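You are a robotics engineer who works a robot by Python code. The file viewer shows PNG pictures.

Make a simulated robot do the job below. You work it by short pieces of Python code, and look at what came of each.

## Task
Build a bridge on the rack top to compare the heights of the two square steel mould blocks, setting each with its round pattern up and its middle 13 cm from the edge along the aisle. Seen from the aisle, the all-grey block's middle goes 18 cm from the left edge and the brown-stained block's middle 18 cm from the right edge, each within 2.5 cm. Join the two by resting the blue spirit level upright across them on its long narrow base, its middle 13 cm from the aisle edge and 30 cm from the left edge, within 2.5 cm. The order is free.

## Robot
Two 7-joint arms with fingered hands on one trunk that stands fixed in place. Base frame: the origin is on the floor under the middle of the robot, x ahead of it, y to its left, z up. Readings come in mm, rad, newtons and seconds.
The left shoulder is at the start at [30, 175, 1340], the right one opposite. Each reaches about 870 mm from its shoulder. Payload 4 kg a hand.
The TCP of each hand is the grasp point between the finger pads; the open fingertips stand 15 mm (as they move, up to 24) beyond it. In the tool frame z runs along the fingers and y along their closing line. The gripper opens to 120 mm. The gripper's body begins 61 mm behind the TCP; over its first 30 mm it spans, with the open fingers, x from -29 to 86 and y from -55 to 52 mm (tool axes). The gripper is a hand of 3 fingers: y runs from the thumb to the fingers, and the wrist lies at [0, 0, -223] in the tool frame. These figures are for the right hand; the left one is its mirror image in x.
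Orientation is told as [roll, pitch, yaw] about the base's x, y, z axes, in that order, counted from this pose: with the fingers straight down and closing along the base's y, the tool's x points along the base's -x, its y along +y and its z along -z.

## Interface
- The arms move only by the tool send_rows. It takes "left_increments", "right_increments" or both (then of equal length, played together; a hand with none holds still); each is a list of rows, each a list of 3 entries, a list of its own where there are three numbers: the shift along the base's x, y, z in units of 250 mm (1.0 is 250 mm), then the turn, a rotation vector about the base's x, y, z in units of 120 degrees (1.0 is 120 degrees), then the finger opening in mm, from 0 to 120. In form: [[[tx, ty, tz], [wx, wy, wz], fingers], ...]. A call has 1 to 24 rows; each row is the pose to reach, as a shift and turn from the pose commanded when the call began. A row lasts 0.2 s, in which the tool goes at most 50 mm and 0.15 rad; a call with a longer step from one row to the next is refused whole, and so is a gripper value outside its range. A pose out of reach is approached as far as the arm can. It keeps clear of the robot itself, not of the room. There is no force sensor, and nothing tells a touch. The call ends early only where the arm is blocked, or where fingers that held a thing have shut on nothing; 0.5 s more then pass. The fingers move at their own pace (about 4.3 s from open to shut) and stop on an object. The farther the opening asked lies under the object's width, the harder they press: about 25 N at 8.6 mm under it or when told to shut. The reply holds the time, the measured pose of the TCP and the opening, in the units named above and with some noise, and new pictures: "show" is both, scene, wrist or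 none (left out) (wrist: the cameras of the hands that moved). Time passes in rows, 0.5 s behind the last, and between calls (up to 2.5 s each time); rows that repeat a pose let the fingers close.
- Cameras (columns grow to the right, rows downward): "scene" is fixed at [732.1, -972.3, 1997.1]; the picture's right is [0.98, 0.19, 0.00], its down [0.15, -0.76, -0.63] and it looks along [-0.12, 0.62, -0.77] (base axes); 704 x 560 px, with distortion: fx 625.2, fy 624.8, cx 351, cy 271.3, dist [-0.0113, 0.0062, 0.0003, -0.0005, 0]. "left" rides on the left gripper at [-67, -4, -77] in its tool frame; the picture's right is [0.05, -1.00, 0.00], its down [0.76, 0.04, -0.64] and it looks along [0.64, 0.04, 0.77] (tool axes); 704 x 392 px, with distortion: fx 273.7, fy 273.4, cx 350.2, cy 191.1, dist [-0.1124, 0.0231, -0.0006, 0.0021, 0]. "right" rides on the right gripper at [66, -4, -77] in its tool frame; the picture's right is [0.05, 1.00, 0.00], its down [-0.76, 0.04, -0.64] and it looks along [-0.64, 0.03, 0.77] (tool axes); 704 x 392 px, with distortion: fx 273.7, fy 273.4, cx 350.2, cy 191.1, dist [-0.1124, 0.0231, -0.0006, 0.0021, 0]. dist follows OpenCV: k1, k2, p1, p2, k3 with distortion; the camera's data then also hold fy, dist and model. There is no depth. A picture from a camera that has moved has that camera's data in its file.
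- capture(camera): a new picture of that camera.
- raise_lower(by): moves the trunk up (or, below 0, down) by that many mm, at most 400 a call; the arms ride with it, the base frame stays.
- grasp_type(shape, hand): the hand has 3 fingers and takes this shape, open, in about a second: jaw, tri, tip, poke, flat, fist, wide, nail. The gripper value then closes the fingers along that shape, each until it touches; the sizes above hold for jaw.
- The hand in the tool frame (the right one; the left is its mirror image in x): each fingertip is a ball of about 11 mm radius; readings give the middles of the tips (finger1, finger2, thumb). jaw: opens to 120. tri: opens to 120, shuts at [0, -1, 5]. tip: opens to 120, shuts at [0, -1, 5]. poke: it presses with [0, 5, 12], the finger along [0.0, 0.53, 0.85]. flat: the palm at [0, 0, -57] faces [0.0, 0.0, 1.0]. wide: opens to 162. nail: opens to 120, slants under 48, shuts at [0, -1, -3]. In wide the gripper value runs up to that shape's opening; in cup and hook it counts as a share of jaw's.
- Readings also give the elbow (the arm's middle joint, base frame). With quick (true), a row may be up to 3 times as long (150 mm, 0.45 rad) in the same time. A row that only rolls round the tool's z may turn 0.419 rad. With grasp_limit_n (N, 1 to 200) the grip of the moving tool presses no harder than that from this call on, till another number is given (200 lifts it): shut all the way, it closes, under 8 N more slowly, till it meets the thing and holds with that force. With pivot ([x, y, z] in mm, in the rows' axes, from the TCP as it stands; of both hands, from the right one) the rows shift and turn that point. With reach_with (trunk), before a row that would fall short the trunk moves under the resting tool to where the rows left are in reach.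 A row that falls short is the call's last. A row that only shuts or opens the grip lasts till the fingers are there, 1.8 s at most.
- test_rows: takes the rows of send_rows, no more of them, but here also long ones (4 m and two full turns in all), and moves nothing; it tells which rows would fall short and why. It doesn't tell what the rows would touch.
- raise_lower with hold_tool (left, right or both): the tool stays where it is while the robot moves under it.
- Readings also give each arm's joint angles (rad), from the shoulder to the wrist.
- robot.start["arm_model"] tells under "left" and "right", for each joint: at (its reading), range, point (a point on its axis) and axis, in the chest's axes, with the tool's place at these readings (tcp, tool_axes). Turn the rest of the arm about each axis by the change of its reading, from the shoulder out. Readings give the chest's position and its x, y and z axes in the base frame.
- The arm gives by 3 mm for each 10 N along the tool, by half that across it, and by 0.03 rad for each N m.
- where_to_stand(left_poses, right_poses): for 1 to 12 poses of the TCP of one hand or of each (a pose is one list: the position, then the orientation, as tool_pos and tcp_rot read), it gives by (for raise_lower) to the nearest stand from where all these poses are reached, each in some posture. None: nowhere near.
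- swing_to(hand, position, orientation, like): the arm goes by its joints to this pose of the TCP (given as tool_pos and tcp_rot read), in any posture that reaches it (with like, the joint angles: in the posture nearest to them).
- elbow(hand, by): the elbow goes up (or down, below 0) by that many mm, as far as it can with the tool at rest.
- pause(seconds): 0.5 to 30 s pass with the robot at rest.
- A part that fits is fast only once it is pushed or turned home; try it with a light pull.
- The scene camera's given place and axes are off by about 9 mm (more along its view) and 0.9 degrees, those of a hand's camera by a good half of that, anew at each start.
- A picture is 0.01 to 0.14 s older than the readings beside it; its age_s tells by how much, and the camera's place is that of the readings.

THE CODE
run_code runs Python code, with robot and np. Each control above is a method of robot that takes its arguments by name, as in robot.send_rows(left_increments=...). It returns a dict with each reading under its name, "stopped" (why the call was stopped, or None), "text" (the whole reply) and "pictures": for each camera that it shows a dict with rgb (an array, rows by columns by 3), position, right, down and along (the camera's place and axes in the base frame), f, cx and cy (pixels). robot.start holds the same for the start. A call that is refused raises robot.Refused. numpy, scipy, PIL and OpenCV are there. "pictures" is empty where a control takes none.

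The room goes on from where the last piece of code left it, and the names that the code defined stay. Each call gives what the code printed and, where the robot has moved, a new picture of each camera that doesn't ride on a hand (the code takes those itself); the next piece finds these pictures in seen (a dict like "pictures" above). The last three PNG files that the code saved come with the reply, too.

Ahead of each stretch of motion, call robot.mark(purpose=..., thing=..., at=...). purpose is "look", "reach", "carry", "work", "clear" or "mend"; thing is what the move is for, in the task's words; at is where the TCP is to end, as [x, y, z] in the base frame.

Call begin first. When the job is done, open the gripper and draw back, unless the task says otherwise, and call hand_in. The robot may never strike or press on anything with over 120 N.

Request:
begin()

```text
The code runs in /workdir/runs/start0.
clock: 0.0
left_tool_pos: [441.6, -77.9, 1403.9]
left_tcp_rot: [0.0, 0.0, 0.0]
left_grip_width: 120.1
left_shape: jaw
left_fingertips: [[-14.3, 70.8, 5.1], [15.1, 70.8, 4.7], [0.0, -71.2, 3.2]]
left_joint angles: [-0.801, 0.644, -0.195, 1.255, -0.164, 1.464, 2.238]
left_elbow: [192.1, 109.7, 1622.3]
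right_tool_pos: [301.0, -405.5, 1307.0]
right_tcp_rot: [-0.001, -0.001, 0.002]
right_grip_width: 120.2
right_shape: jaw
right_fingertips: [[15.6, 69.9, 4.7], [-15.1, 70.0, 4.8], [0.2, -72.0, 2.9]]
right_joint angles: [0.34, -0.079, -0.161, 2.016, -0.367, 1.058, -1.913]
right_elbow: [37.4, -297.0, 1650.4]
trunk travel left (down, up): [-401.0, 139.0]
chest position: [-0.0, -0.1, 1339.3]
chest axes: [[1.0, -0.0004, -0.0003], [0.0004, 1.0, 0.0], [0.0003, 0.0, 1.0]]
at 0 s; pictures: scene
```

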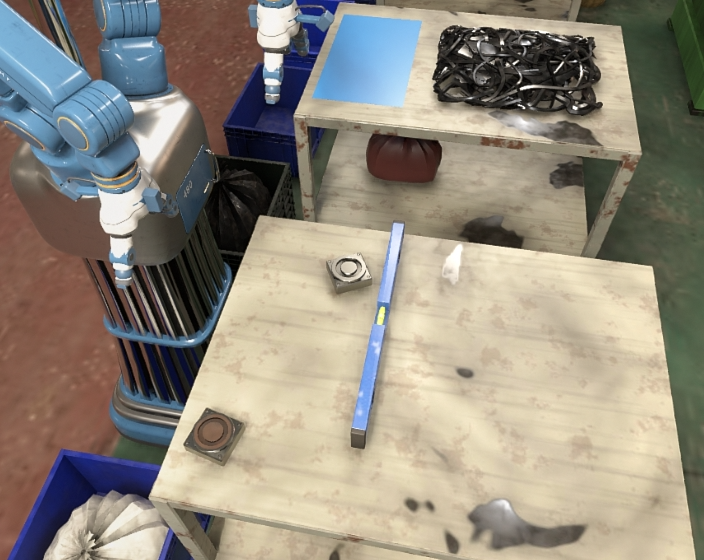

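```python
from PIL import Image
import cv2
print(robot.start.keys())
print(robot.start['text'])
print(robot.start['arm_model'])
P={}
for c in ['scene','left','right']:
    r=robot.capture(camera=c)
    p=r['pictures'][c]; P[c]=p
    print(c,{k:v for k,v in p.items() if k!='rgb'})
    im=Image.fromarray(p['rgb']); im.resize((im.width*2,im.height*2),Image.LANCZOS).save(c+'.png')
```

```text
dict_keys(['stopped', 'text', 'clock', 'left_tool_pos', 'left_tcp_rot', 'left_grip_width', 'left_shape', 'left_fingertips', 'left_joint angles', 'left_elbow', 'right_tool_pos', 'right_tcp_rot', 'right_grip_width', 'right_shape', 'right_fingertips', 'right_joint angles', 'right_elbow', 'trunk travel left (down, up)', 'chest position', 'chest axes', 'pictures', 'arm_model'])
clock: 0.0
left_tool_pos: [441.6, -77.9, 1403.9]
left_tcp_rot: [0.0, 0.0, 0.0]
left_grip_width: 120.1
left_shape: jaw
left_fingertips: [[-14.3, 70.8, 5.1], [15.1, 70.8, 4.7], [0.0, -71.2, 3.2]]
left_joint angles: [-0.801, 0.644, -0.195, 1.255, -0.164, 1.464, 2.238]
left_elbow: [192.1, 109.7, 1622.3]
right_tool_pos: [301.0, -405.5, 1307.0]
right_tcp_rot: [-0.001, -0.001, 0.002]
right_grip_width: 120.2
right_shape: jaw
right_fingertips: [[15.6, 69.9, 4.7], [-15.1, 70.0, 4.8], [0.2, -72.0, 2.9]]
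right_joint angles: [0.34, -0.079, -0.161, 2.016, -0.367, 1.058, -1.913]
right_elbow: [37.4, -297.0, 1650.4]
trunk travel left (down, up): [-401.0, 139.0]
chest position: [-0.0, -0.1, 1339.3]
chest axes: [[1.0, -0.0004, -0.0003], [0.0004, 1.0, 0.0], [0.0003, 0.0, 1.0]]
{'left': {'at': [-0.80058, 0.64438, -0.19495, 1.25454, -0.16476, 1.46363, 2.23716], 'range': [[-2.25147, 2.25147], [-1.46608, 2.05949], [-2.56563, 2.56563], [0.03491, 2.56563], [-2.86234, 2.86234], [-2.00713, 2.00713], [-3.00197, 3.00197]], 'point': [[29.7, 120.2, -150.1], [29.6, 175.1, 0.2], [71.4, 162.0, 90.0], [193.4, 109.8, 284.7], [276.8, 51.6, 309.6], [440.1, -76.8, 287.3], [440.1, -76.8, 217.3]], 'axis': [[-0.0003, 0.3429, 0.9394], [0.7178, 0.6541, -0.2386], [-0.418, 0.1308, -0.899], [0.5964, 0.786, -0.1629], [-0.7813, 0.6149, 0.1068], [0.6185, 0.7858, 0.0001], [-0.0002, 0.0001, 1.0]], 'slides': [False, False, False, False, False, False, False], 'tcp': [440.1, -76.8, 64.7], 'tool_axes': [[-1.0, 0.0004, -0.0002], [0.0004, 1.0, -0.0001], [0.0002, -0.0001, -1.0]]}, 'right': {'at': [0.33982, -0.07784, -0.16074, 2.01603, -0.36669, 1.05819, -1.9134], 'range': [[-2.25147, 2.25147], [-1.46608, 2.05949], [-2.56563, 2.56563], [0.03491, 2.56563], [-2.86234, 2.86234], [-2.00713, 2.00713], [-3.00197, 3.00197]], 'point': [[29.7, -120.1, -150.1], [29.6, -174.9, 0.2], [22.3, -206.6, 94.6], [36.6, -297.7, 311.5], [128.5, -344.3, 292.7], [300.0, -405.5, 190.3], [300.0, -405.5, 120.3]], 'axis': [[0.0003, 0.3429, -0.9394], [0.3333, 0.8856, 0.3233], [-0.0736, -0.3175, 0.9454], [0.4794, 0.82, 0.3127], [0.8209, -0.2931, -0.4901], [0.3363, 0.9417, 0.0001], [0.0004, 0.0, -1.0]], 'slides': [False, False, False, False, False, False, False], 'tcp': [300.1, -405.5, -32.3], 'tool_axes': [[-1.0, 0.0004, -0.0004], [0.0004, 1.0, 0.0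], [0.0004, 0.0, -1.0]]}}
scene {'position': array([ 732.1, -972.3, 1997.1]), 'right': array([0.982 , 0.1887, 0.    ]), 'down': array([ 0.1458, -0.7588, -0.6348]), 'along': array([-0.1198,  0.6234, -0.7727]), 'f': 625.2, 'cx': 351.0, 'cy': 271.3, 'fy': 624.8, 'dist': array([-0.0113,  0.0062,  0.0003, -0.0005,  0.    ]), 'model': 'radial', 'age_s': 0.11}
left {'position': array([ 507.4,  -79.9, 1480.5]), 'right': array([-5.560e-02, -9.985e-01, -8.000e-04]), 'down': array([-0.7637,  0.042 ,  0.6442]), 'along': array([-0.6432,  0.0364, -0.7649]), 'f': 273.7, 'cx': 350.2, 'cy': 191.1, 'fy': 273.4, 'dist': array([-0.1124,  0.0231, -0.0006,  0.0021,  0.    ]), 'model': 'radial', 'age_s': 0.021}
right {'position': array([ 234.5, -410.8, 1383.1]), 'right': array([-0.0515,  0.9987,  0.0013]), 'down': array([0.764 , 0.0386, 0.6441]), 'along': array([ 0.6431,  0.0342, -0.765 ]), 'f': 273.7, 'cx': 350.2, 'cy': 191.1, 'fy': 273.4, 'dist': array([-0.1124,  0.0231, -0.0006,  0.0021,  0.    ]), 'model': 'radial', 'age_s': 0.035}
at 0 s; pictures: scene.png, left.png, right.png
```

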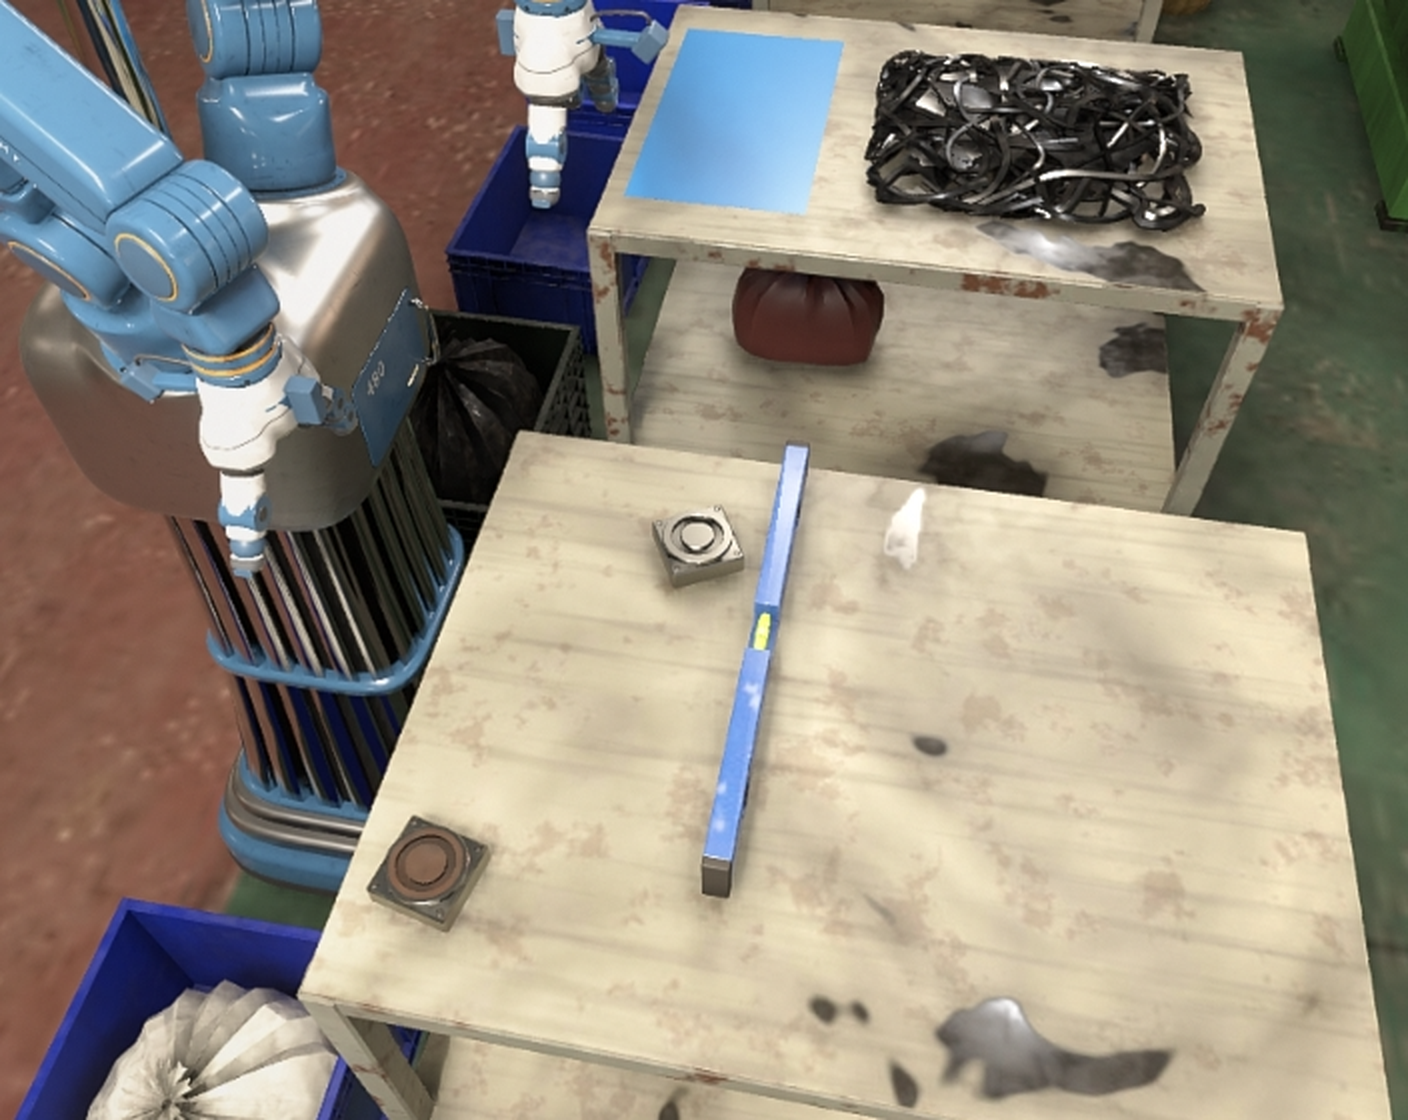

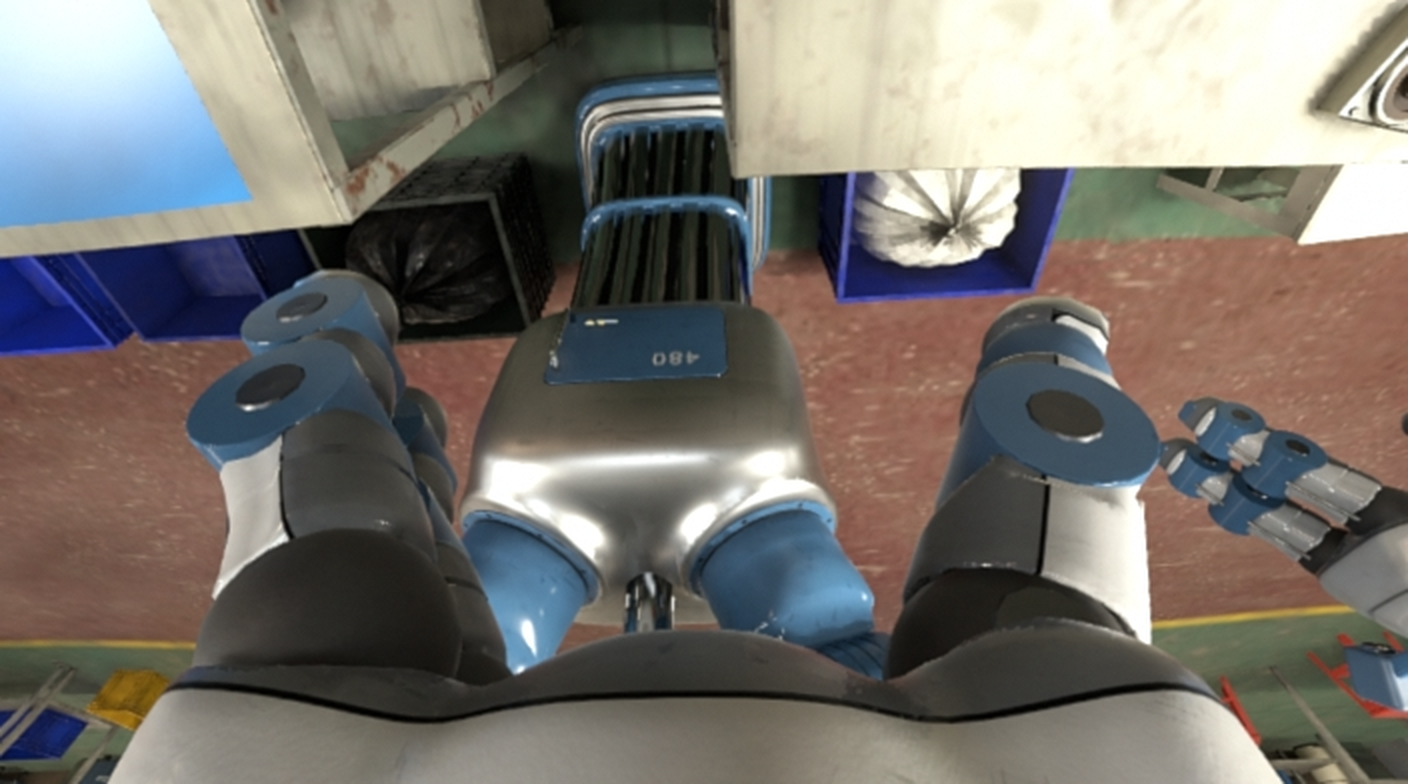

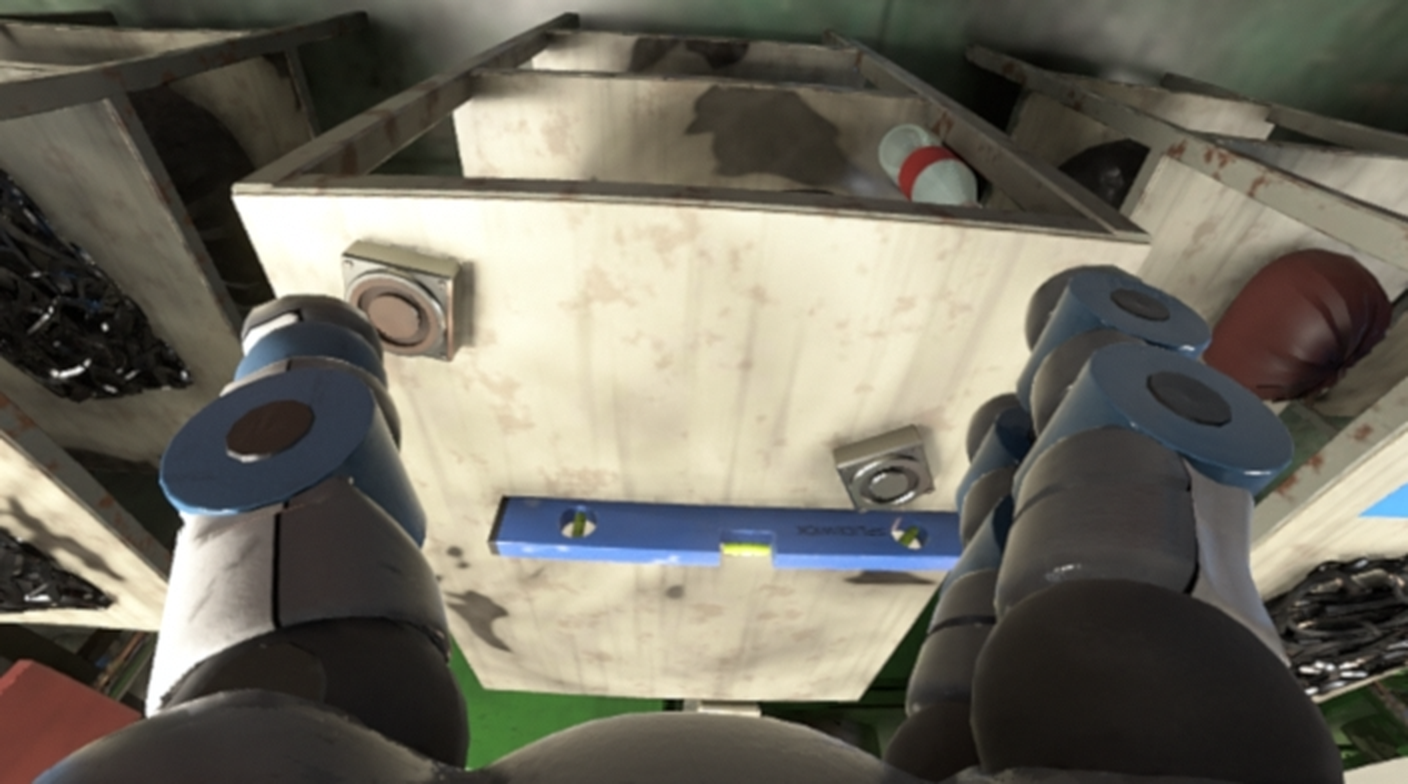

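```python
from PIL import ImageDraw
def ray(p,uv):
    K=np.array([[p['f'],0,p['cx']],[0,p.get('fy',p['f']),p['cy']],[0,0,1.]])
    n=cv2.undistortPointsIter(np.array([[uv]],float),K,np.array(p['dist'],float),None,None,(cv2.TERM_CRITERIA_COUNT|cv2.TERM_CRITERIA_EPS,100,1e-9))[0,0]
    d=np.array(p['right'])*n[0]+np.array(p['down'])*n[1]+np.array(p['along'])
    return np.array(p['position'],float),d/np.linalg.norm(d)
def onz(p,uv,z):
    o,d=ray(p,uv); return o+d*(z-o[2])/d[2]
def proj(p,X):
    X=np.atleast_2d(np.array(X,float))-p['position']
    c=np.stack([X@p['right'],X@p['down'],X@p['along']],1)
    K=np.array([[p['f'],0,p['cx']],[0,p.get('fy',p['f']),p['cy']],[0,0,1.]])
    return cv2.projectPoints(c,np.zeros(3),np.zeros(3),K,np.array(p['dist'],float))[0][:,0]
def tri(*obs):
    A=np.zeros((3,3));b=np.zeros(3);rs=[]
    for p,uv in obs:
        o,d=ray(p,uv);M=np.eye(3)-np.outer(d,d);A+=M;b+=M@o;rs.append((o,M))
    X=np.linalg.solve(A,b)
    return X,[round(float(np.linalg.norm(M@(X-o))),1) for o,M in rs]
def crop(p,box,s=8,step=10):
    x0,y0,x1,y1=box
    im=Image.fromarray(p['rgb']).crop(box).resize(((x1-x0)*s,(y1-y0)*s),Image.BICUBIC)
    d=ImageDraw.Draw(im)
    for x in range((x0//step+1)*step,x1,step):
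        X=(x-x0+.5)*s; d.line([X,0,X,8],fill='red'); d.text((X+2,8),str(x),fill='red')
        for y in range((y0//step+1)*step,y1,step):
            Y=(y-y0+.5)*s; d.ellipse([X-1,Y-1,X+1,Y+1],fill='red')
    for y in range((y0//step+1)*step,y1,step):
        Y=(y-y0+.5)*s; d.line([0,Y,8,Y],fill='red'); d.text((10,Y-5),str(y),fill='red')
    return im
def sheet(ims,name,cols=2):
    w=max(i.width for i in ims);h=max(i.height for i in ims)
    rows=(len(ims)+cols-1)//cols
    S=Image.new('RGB',(w*cols,h*rows))
    for k,i in enumerate(ims): S.paste(i,((k%cols)*w,(k//cols)*h))
    S.save(name)
s=P['scene'];R=P['right'];L=P['left']
sheet([crop(s,(310,235,390,305)),crop(s,(175,400,255,470)),crop(s,(225,185,305,255)),crop(s,(125,465,205,535))],'a.png')
sheet([crop(R,(400,200,480,270)),crop(R,(160,115,240,185)),crop(R,(530,85,610,155)),crop(R,(90,65,170,135))],'b.png')
sheet([crop(s,(360,205,440,275)),crop(s,(320,395,400,465)),crop(s,(340,285,420,355)),crop(L,(335,50,415,120)),crop(L,(624,0,704,90)),crop(R,(230,230,310,300))],'c.png')
```

```text
at 0 s; pictures: a.png, b.png
```

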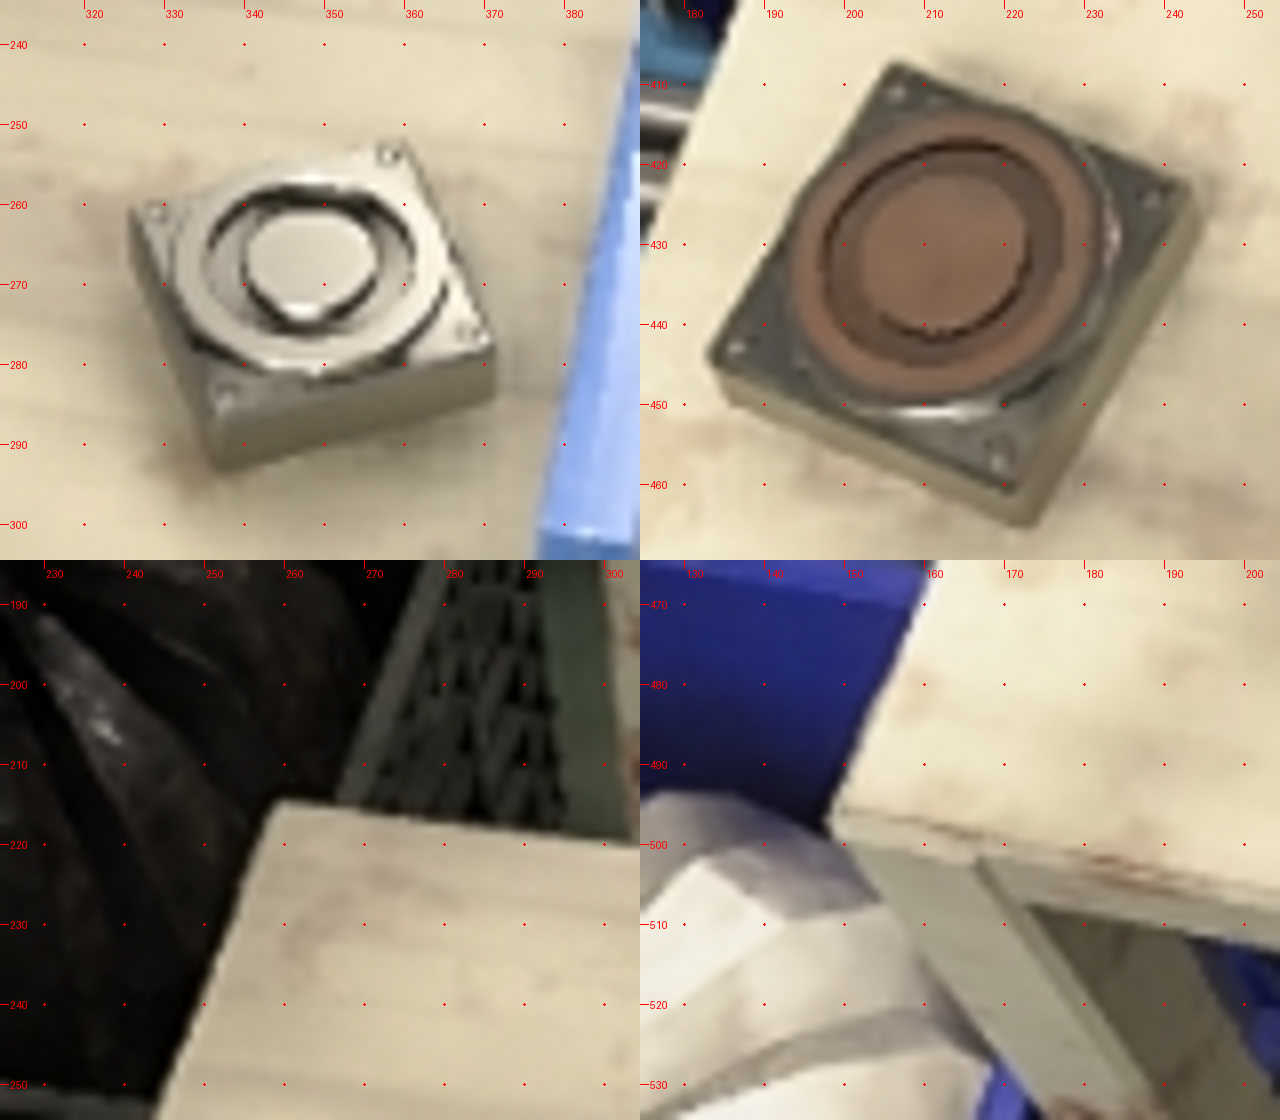

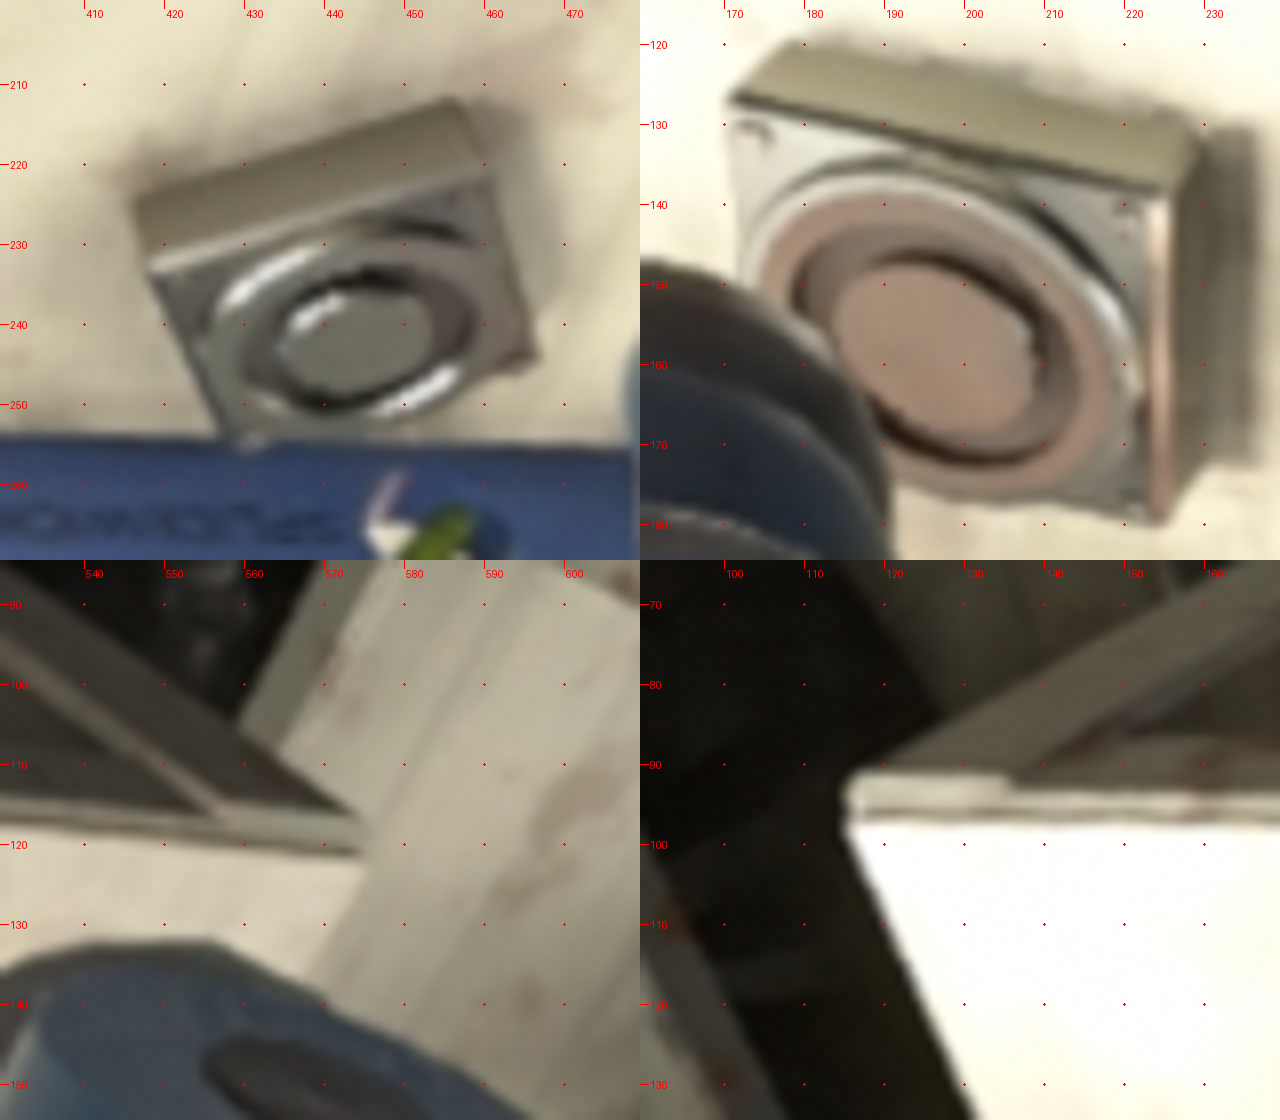

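View /workdir/runs/start0/c.png

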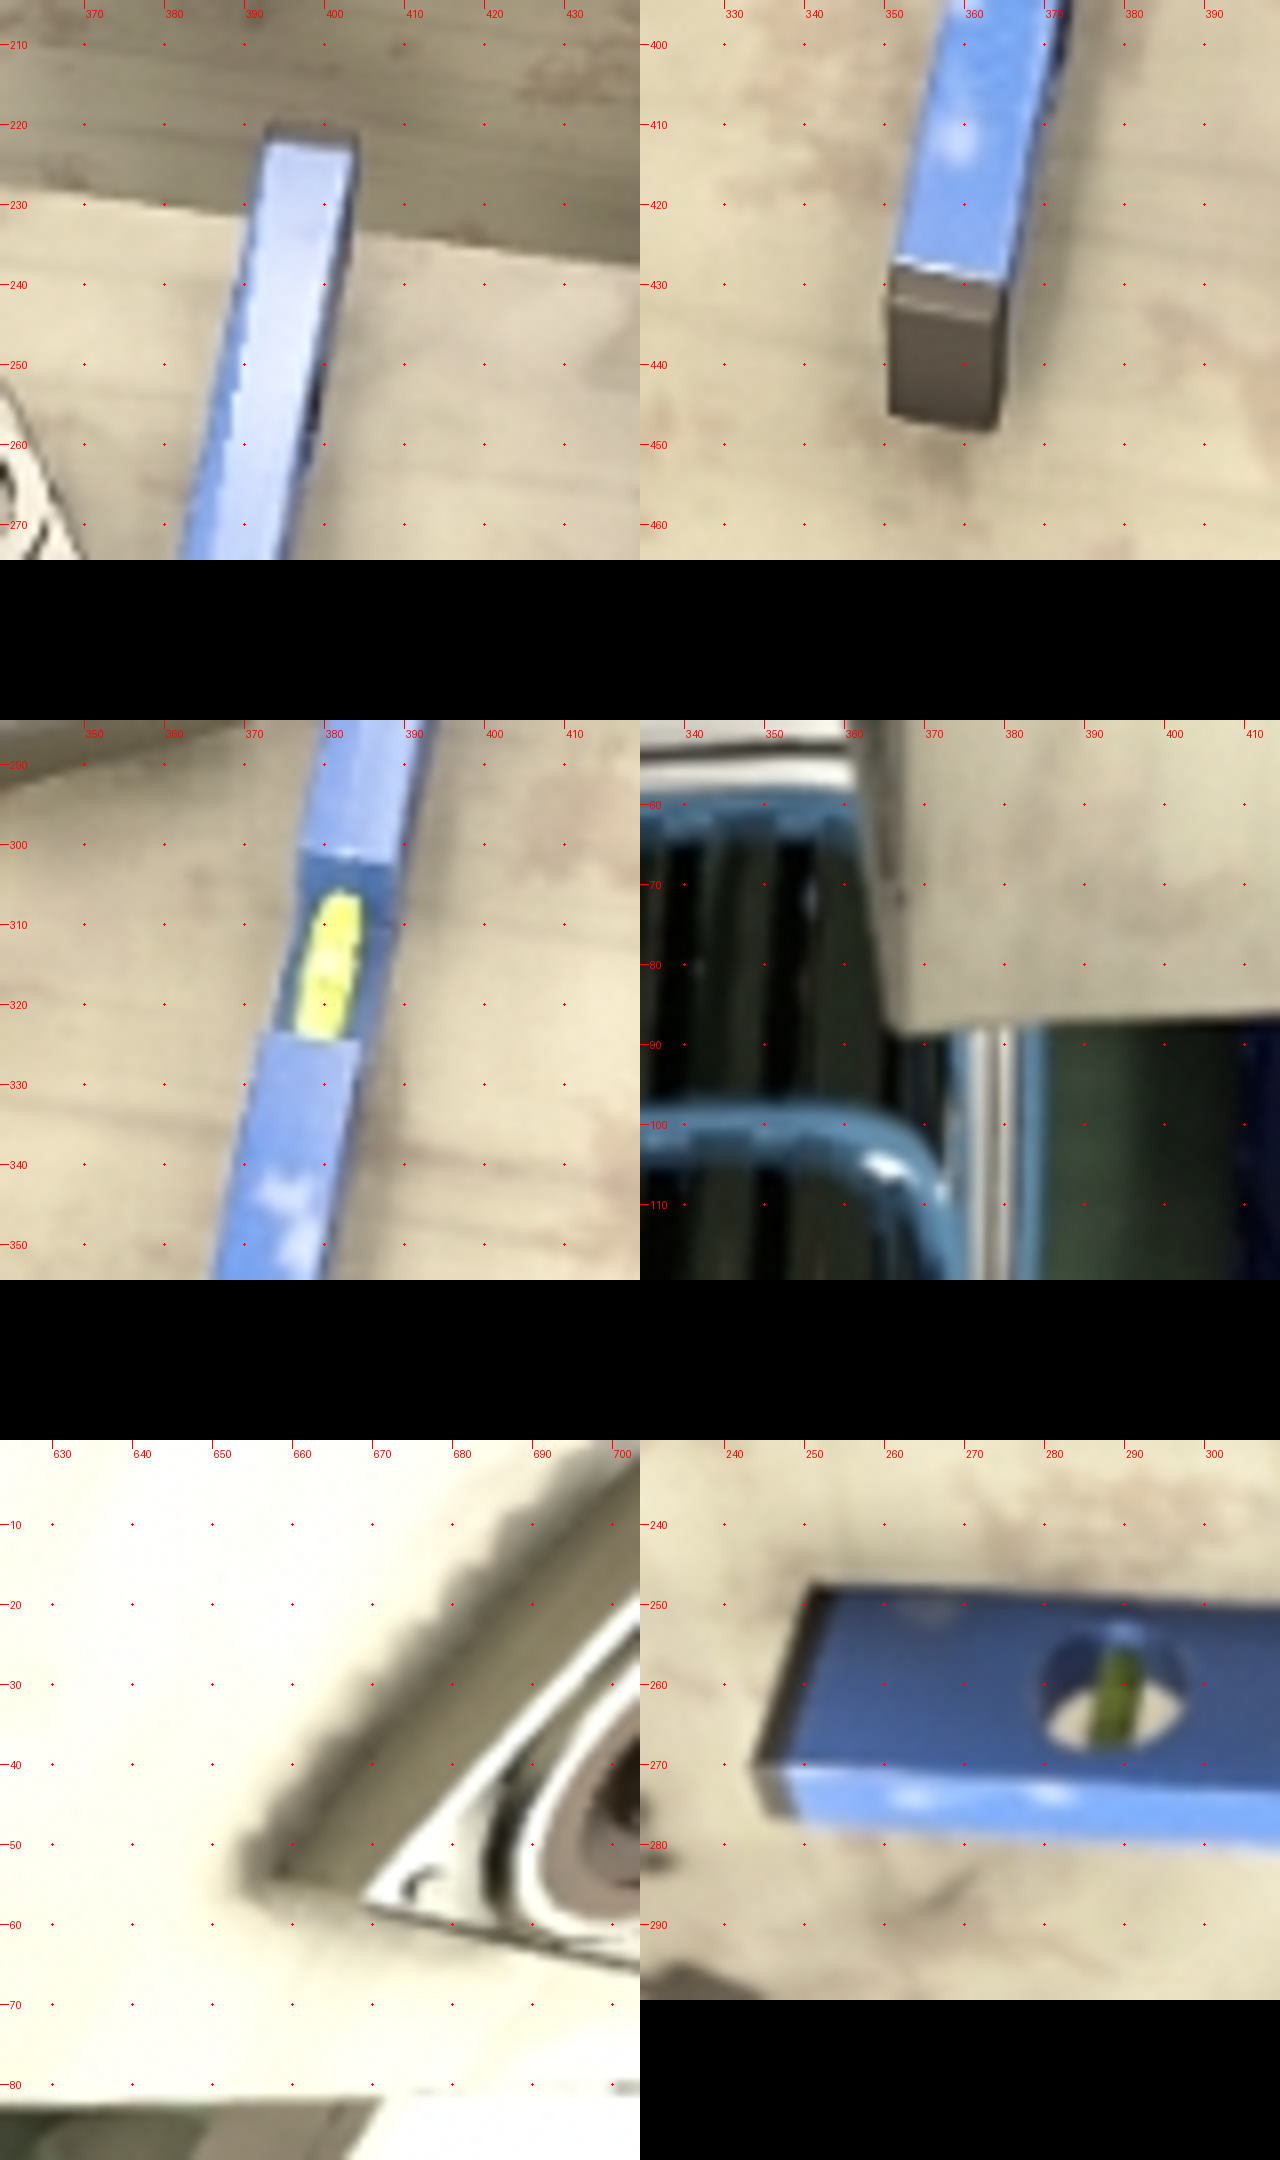

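```python
print('near-left', tri((s,(258.7,214.3)),(R,(575.3,121.5)),(L,(367.5,88))))
print('near-left', tri((s,(258.7,214.3)),(R,(575.3,121.5))))
print('near-left', tri((L,(367.5,88)),(R,(575.3,121.5))))
print('near-right', tri((s,(148.5,495.5)),(R,(115.3,97.3))))
print('grey', tri((s,(348,266.5)),(R,(444.3,241.8))))
print('brown', tri((s,(212.3,431)),(R,(196,158.3))))
print('far-left', tri((s,(652,266)),(R,(430.5,349.5))))
print('spot', tri((s,(464.5,372.5)),(R,(337,295.8))))
```

```text
near-left (array([ 365.06180084,  -99.21032827, 1061.10354544]), [2.9, 1.9, 4.5])
near-left (array([ 367.2493122 ,  -99.55085495, 1060.08586276]), [0.9, 0.9])
near-left (array([ 363.99515963,  -99.4756526 , 1063.79980437]), [2.9, 2.9])
near-right (array([ 366.69213311, -704.05618314, 1061.1307735 ]), [5.1, 5.1])
grey (array([ 583.93760336, -232.81453121, 1091.71540677]), [1.1, 1.1])
brown (array([ 437.60059506, -600.17538448, 1091.03891887]), [4.7, 4.7])
far-left (array([1159.21384323, -101.42390613, 1068.20031008]), [1.5, 1.5])
spot (array([ 818.36159819, -408.19336727, 1067.28235989]), [3.3, 3.3])
at 0 s; pictures: none, as the robot has not moved
```

```python
from scipy.optimize import least_squares
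from scipy.spatial.transform import Rotation as Ro
np.set_printoptions(precision=2,suppress=True)
def adj(p,e):
    M=np.array([p['right'],p['down'],p['along']]).T
    u,_,vt=np.linalg.svd(M);M=u@vt
    M2=M@Ro.from_rotvec(np.radians(e[3:6])).as_matrix()
    q=dict(p);q['position']=np.array(p['position'])+M@e[:3];q['right'],q['down'],q['along']=M2.T
    return q
names=dict(rx=365,ry=-100,rz=1061,ryaw=0,W=600,D=800,gx=584,gy=-233,gyaw=25,ga=70,gh=24,gH=30,bx=437,by=-600,byaw=-10,ba=70,bh=24,bH=30,lx=660,ly=-340,lyaw=0,ll=400,lw=22,lh=50,sx=818,sy=-408)
def rz2(a): 
    a=np.radians(a);return np.array([[np.cos(a),-np.sin(a),0],[np.sin(a),np.cos(a),0],[0,0,1]])
def pt(m,k):
    t=k[0]
    if t=='r': return np.array([m['rx'],m['ry'],m['rz']])+rz2(m['ryaw'])@np.array([k[1]*m['D'],-k[2]*m['W'],0])
    if t=='s': return np.array([m['sx'],m['sy'],m['rz']])
    if t[0] in 'gb':
        c=t[0]
        return np.array([m[t+'x'],m[t+'y'],m['rz']])+rz2(m[t+'yaw'])@np.array([k[1]*m[c+'a']/2,k[2]*m[c+'a']/2,[0,m[c+'h'],m[c+'H']][k[3]]])
    if t=='l': return np.array([m['lx'],m['ly'],m['rz']])+rz2(m['lyaw'])@np.array([k[1]*m['lw']/2,k[2]*m['ll']/2,k[3]*m['lh']])
OBS=[]
def add(p,cam,lst):
    for k,uv in lst: OBS.append((p,cam,k,uv))
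add(s,0,[(('r',0,0),(258.7,214.3)),(('r',0,1),(148.5,495.5)),(('r',1,0),(652,266)),(('s',),(464.5,372.5)),
 (('g',-1,1,1),(325.5,260.5)),(('g',1,1,1),(359.5,251.5)),(('g',1,-1,1),(371.5,277.5)),(('g',-1,-1,1),(336,287)),(('g',-1,-1,0),(336.5,293.5)),(('g',1,-1,0),(371.5,284)),(('g',0,0,2),(348,266.5)),
 (('b',-1,1,1),(206,407)),(('b',1,1,1),(243.5,422.5)),(('b',1,-1,1),(221.5,461.3)),(('b',-1,-1,1),(182.7,444)),(('b',-1,-1,0),(185.5,449.7)),(('b',1,-1,0),(223.5,465.7)),(('b',0,0,2),(212.3,431)),
 (('l',-1,-1,1),(350.5,431.7)),(('l',1,-1,1),(364,434)),(('l',-1,-1,0),(350.7,446)),(('l',1,-1,0),(364,448.5)),(('l',-1,1,1),(392.7,219.7)),(('l',1,1,1),(404.2,220.7))])
add(R,1,[(('r',0,0),(575.3,121.5)),(('r',0,1),(115.3,97.3)),(('r',1,0),(430.5,349.5)),(('r',1,1),(241.5,343.5)),(('s',),(337,295.8)),
 (('g',-1,-1,1),(418,233.3)),(('g',-1,1,1),(461,221.5)),(('g',1,1,1),(467,244.3)),(('g',1,-1,1),(429.5,256)),(('g',-1,-1,0),(415.7,224)),(('g',-1,1,0),(457,211.3)),(('g',0,0,2),(444.3,241.8)),
 (('b',-1,-1,1),(170.3,127)),(('b',-1,1,1),(225.5,138.7)),(('b',1,1,1),(225,180)),(('b',-1,-1,0),(178.5,119.3)),(('b',-1,1,0),(230,130)),(('b',0,0,2),(196,158.3)),
 (('l',-1,-1,1),(243.3,270)),(('l',1,-1,1),(245.5,276.7)),(('l',-1,-1,0),(250.5,247.3))])
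add(L,2,[(('r',0,0),(366.5,88.5)),(('b',-1,1,1),(668.7,57)),(('b',-1,1,0),(656,53))])
def fit(names,verbose=True):
    ks=list(names)
    def res(x):
        m=dict(zip(ks,x[18:]));E=x[:18].reshape(3,6);out=[]
        cache={}
        for p,c,k,uv in OBS:
            if id(p) not in cache: cache[id(p)]=adj(p,E[c])
            out+=list((proj(cache[id(p)],pt(m,k))[0]-uv)/0.6)
        out+=list(E[0]/[4.5,4.5,7,.52,.52,.52])+list(E[1]/[2.7,2.7,4,.3,.3,.3])+list(E[2]/[2.7,2.7,4,.3,.3,.3])
        return np.array(out)
    r=least_squares(res,np.r_[np.zeros(18),[names[k] for k in ks]],loss='soft_l1',f_scale=2)
    sd=np.sqrt(np.diag(np.linalg.pinv(r.jac.T@r.jac)))
    m=dict(zip(ks,r.x[18:]));E=r.x[:18].reshape(3,6)
    if verbose:
        print({k:(round(float(v),1),round(float(d),1)) for (k,v),d in zip(m.items(),sd[18:])});print(E)
        rr=r.fun[:-18].reshape(-1,2)*.6
        print('rms',np.sqrt((rr**2).mean()),[(OBS[i][1],OBS[i][2],rr[i]) for i in range(len(rr)) if np.abs(rr[i]).max()>1.2])
    return m,E
m,E=fit(names)
print(tri((adj(s,E[0]),(380.3,315)),(adj(R,E[1]),(373,274))))
```

```text
{'rx': (362.1, 2.7), 'ry': (-102.0, 3.0), 'rz': (1062.9, 3.7), 'ryaw': (0.1, 0.2), 'W': (600.4, 3.9), 'D': (793.6, 5.4), 'gx': (578.7, 2.9), 'gy': (-230.8, 2.8), 'gyaw': (29.0, 0.5), 'ga': (69.0, 0.7), 'gh': (21.2, 0.8), 'gH': (26.8, 1.2), 'bx': (433.4, 2.5), 'by': (-597.4, 3.0), 'byaw': (-12.3, 0.4), 'ba': (68.9, 0.6), 'bh': (20.3, 0.7), 'bH': (28.8, 1.2), 'lx': (657.7, 3.1), 'ly': (-343.9, 2.9), 'lyaw': (0.1, 0.3), 'll': (453.6, 3.2), 'lw': (21.2, 0.8), 'lh': (52.1, 1.0), 'sx': (814.0, 3.8), 'sy': (-405.0, 3.1)}
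[[-1.09  0.69 -3.06  0.04 -0.22  0.45]
 [ 2.96 -1.47  2.43  0.14  0.09 -0.47]
 [ 2.14  0.27 -4.49  0.05  0.34  0.28]]
rms 0.3924556692100488 [(1, ('r', 1, 0), array([-1.73,  0.53])), (1, ('g', -1, 1, 1), array([-0.78, -1.33]))]
(array([ 656.94, -342.29, 1104.65]), [0.8, 0.8])
at 0 s; pictures: none, as the robot has not moved
```

```python
from scipy.interpolate import PchipInterpolator
cmd=dict(p=np.array([301.0,-405.5,1307.0]),R=Ro.identity(),g=120.)
def Y(deg): return Ro.from_euler('z',deg,degrees=True)
def row(p,Rr,g):
    return [list(map(float,(np.array(p)-cmd['p'])/250)),list(map(float,(Rr*cmd['R'].inv()).as_rotvec()/np.radians(120))),float(g)]
route=[((433,-597,1160),-12),((433,-597,1088),-12),((460,-560,1120),-6),((492,-522,1088),0),((492,-522,1160),0),((579,-231,1160),29),((579,-231,1088),29),((530,-260,1120),15),((492,-282,1088),0),((492,-282,1170),0),((658,-344,1180),-90),((658,-344,1090),-90),((658,-344,1150),-90),((492,-402,1150),-90),((492,-402,1118),-90),((492,-402,1260),-90)]
r=robot.test_rows(right_increments=[row(p,Y(y),95) for p,y in route]);print(r['text'])
```

```text
right hand would fall short: row 11, 12, 13 (row 11: the arm is stretched; short by 9.0 mm and 0.07 rad; another posture of the arm reaches the last pose; with reach_with the robot looks for a place from which the rows are in reach)
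right fingertips at the last pose, as now bent (base frame): [[561.0, -387.0, 1255.0], [561.0, -417.0, 1255.0], [419.0, -402.0, 1257.0]]
at 0 s; pictures: scene
```

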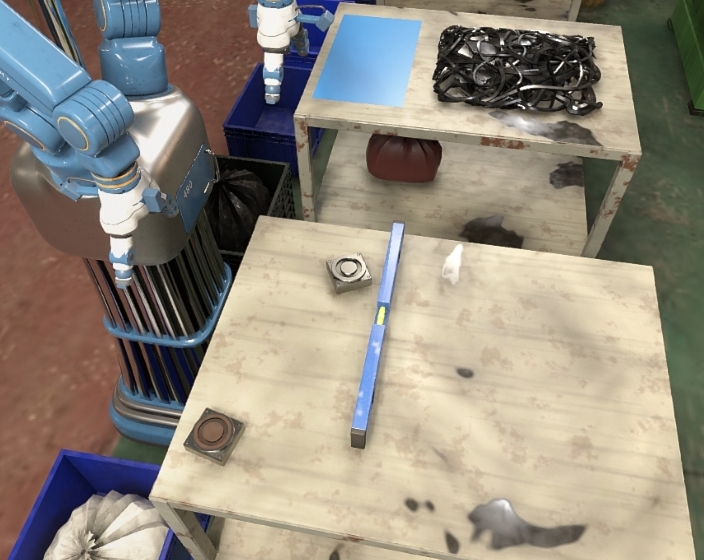

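```python
def plan(wps,v=42.,w=0.125,ease=2):
    """wps: list of (pos,Rot,grip); smooth path from the commanded pose"""
    Pp=np.array([cmd['p']]+[np.array(a[0],float) for a in wps])
    Rv=np.array([np.zeros(3)]+[(a[1]*cmd['R'].inv()).as_rotvec() for a in wps])
    G=np.array([cmd['g']]+[a[2] for a in wps],float)
    d=np.maximum(np.linalg.norm(np.diff(Pp,axis=0),axis=1)/v,np.linalg.norm(np.diff(Rv,axis=0),axis=1)/w)+1e-6
    u=np.r_[0,np.cumsum(d)]
    f=PchipInterpolator(u,np.c_[Pp,Rv,G])
    uu=np.linspace(0,u[-1],600);Q=f(uu)
    dd=np.maximum(np.linalg.norm(np.diff(Q[:,:3],axis=0),axis=1)/v,np.linalg.norm(np.diff(Q[:,3:6],axis=0),axis=1)/w)+1e-9
    S=np.r_[0,np.cumsum(dd)]
    n=1
    while True:
        k=np.arange(n);prof=np.minimum(1,np.minimum(k+.8,n-k-.3)/(ease+.5))
        if prof.sum()>=S[-1]:break
        n+=1
    q=f(np.interp(np.cumsum(prof)/prof.sum()*S[-1],S,uu))
    return [(a[:3],Ro.from_rotvec(a[3:6])*cmd['R'],float(np.clip(a[6],0,120))) for a in q]
def send(poses,show='both',**kw):
    global last
    r=robot.send_rows(right_increments=[row(*a) for a in poses],show=show,**kw)
    cmd.update(p=np.array(poses[-1][0],float),R=poses[-1][1],g=poses[-1][2])
    print(len(poses),'rows; stopped:',r['stopped'],'| clock',r['clock'],'| cmd',cmd['p'])
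    for k in ['right_tool_pos','right_tcp_rot','right_grip_width','right_fingertips','right_joint angles','chest position']: print('  ',k,r[k])
    if r['stopped']: print(r['text'])
    last=r
    return r
def save(p,name,k=2):
    im=Image.fromarray(p['rgb']); im.resize((im.width*k,im.height*k),Image.LANCZOS).save(name)
robot.mark(purpose='reach',thing='brown-stained mould block',at=[433,-597,1088])
r=send(plan([((433,-597,1150),Y(-12.3),98)]))
R2=robot.capture(camera='right')['pictures']['right']; s2=robot.capture(camera='scene')['pictures']['scene']; rd2=r
save(R2,'right.png'); crop(s2,(110,300,290,500),5).save('a.png')
print(proj(adj(R2,E[1]),[pt(m,k) for k in [('b',-1,-1,1),('b',-1,1,1),('b',1,1,1),('b',1,-1,1),('b',-1,-1,0),('b',-1,1,0),('b',0,0,2),('r',0,1),('l',-1,-1,0),('l',-1,-1,1)]]))
```

```text
9 rows; stopped: None | clock 3.0 | cmd [ 433. -597. 1150.]
   right_tool_pos [433.7, -596.4, 1149.2]
   right_tcp_rot [0.0, -0.004, -0.215]
   right_grip_width 97.0
   right_fingertips [[15.3, 59.1, 5.1], [-15.0, 59.0, 4.6], [-0.3, -61.3, 3.0]]
   right_joint angles [0.648, 0.75, -0.22, 1.091, -0.105, 1.058, -2.107]
   chest position [0.2, -0.1, 1339.3]
[[277.61  46.71]
 [421.43  55.65]
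 [397.88 171.07]
 [287.95 165.37]
 [285.96  38.52]
 [413.75  46.55]
 [345.73 123.73]
 [132.57  13.49]
 [401.71 286.17]
 [408.45 333.26]]
at 3 s; pictures: scene, right.png, a.png
```

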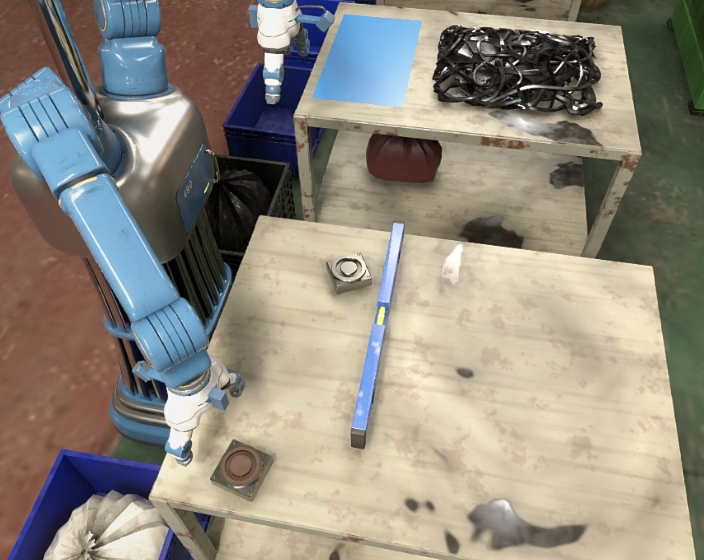

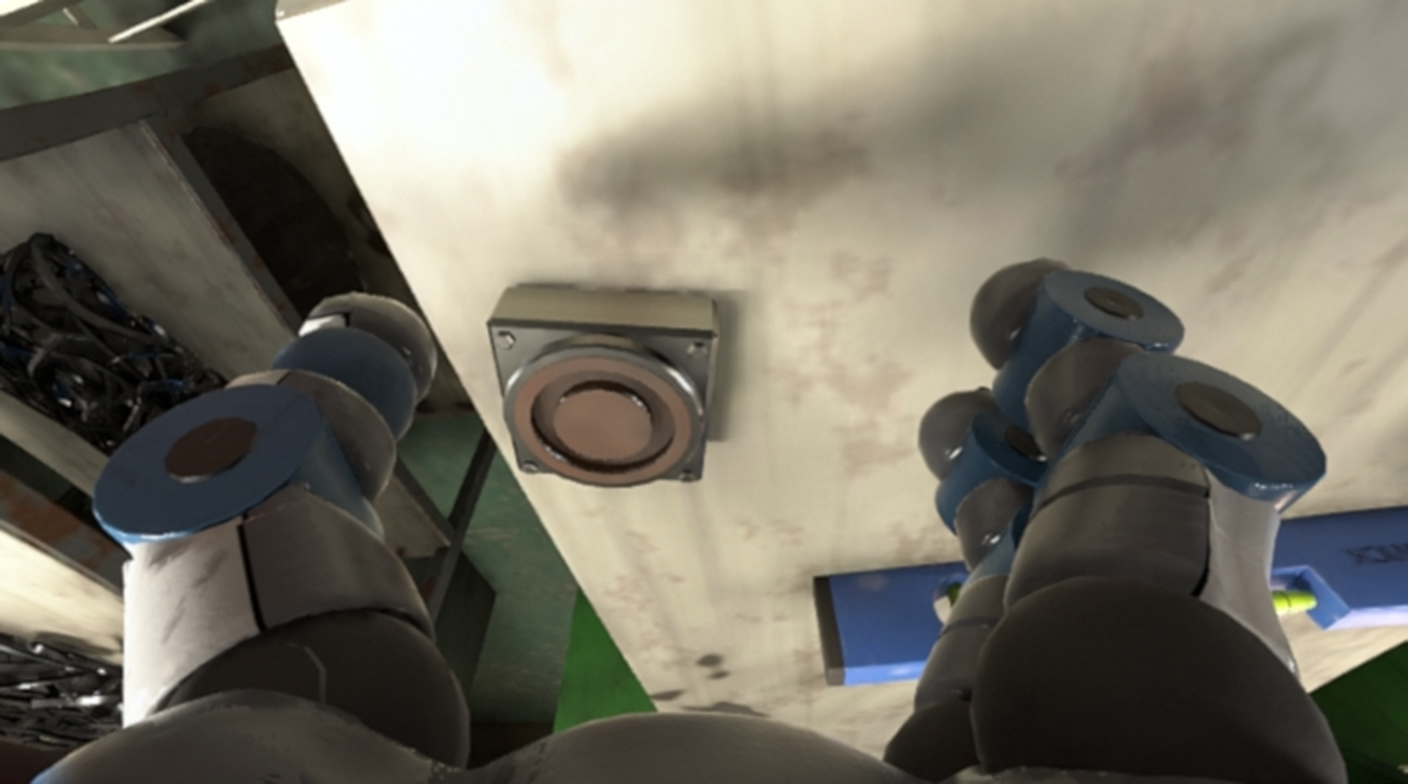

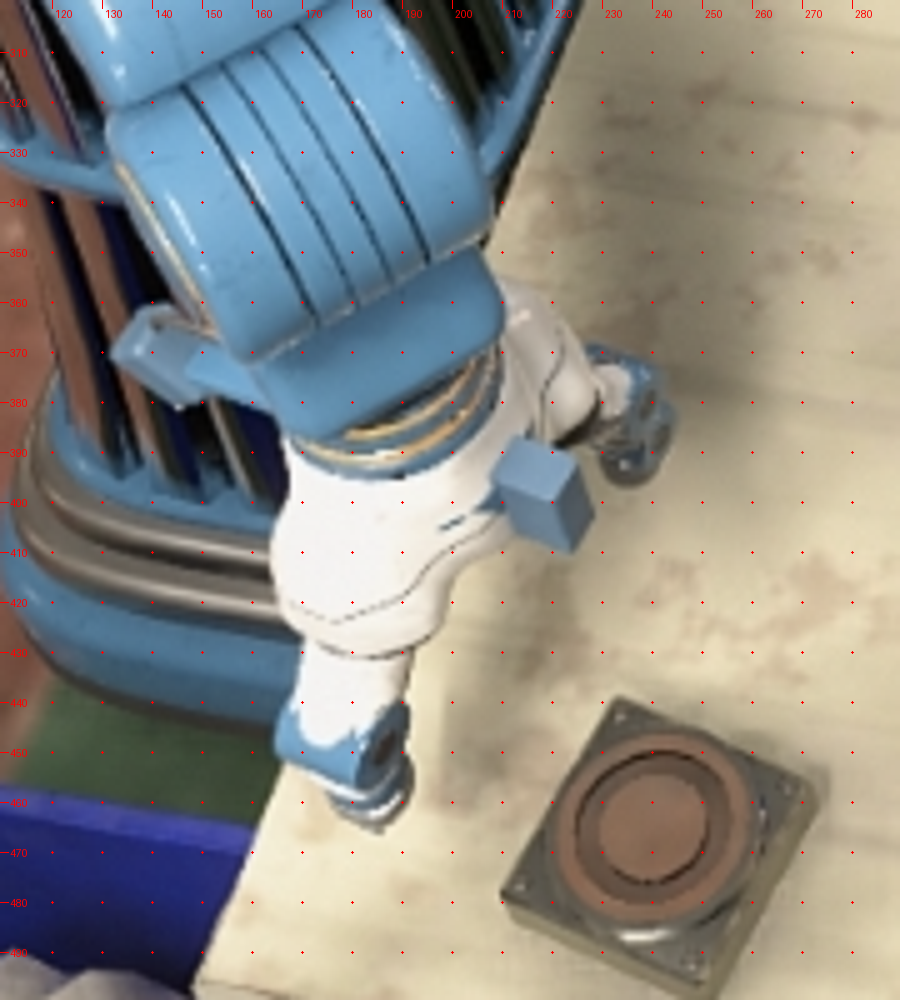

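```python
s3=robot.capture(camera='scene')['pictures']['scene'];R3=robot.capture(camera='right')['pictures']['right']
def diff(a,b): return np.clip(np.abs(a['rgb'].astype(int)-b['rgb'].astype(int))*3,0,255).astype(np.uint8)
Image.fromarray(np.hstack([diff(s,s3),diff(r['pictures']['scene'],s3)])).save('c.png')
crop(R2,(230,130,380,255),8).save('a.png')
sheet([crop(s2,(200,432,280,507)),crop(R2,(100,0,180,70)),crop(R2,(385,278,465,350)),crop(R2,(315,300,395,370))],'b.png')
```

```text
at 3 s; pictures: c.png, a.png, b.png
```

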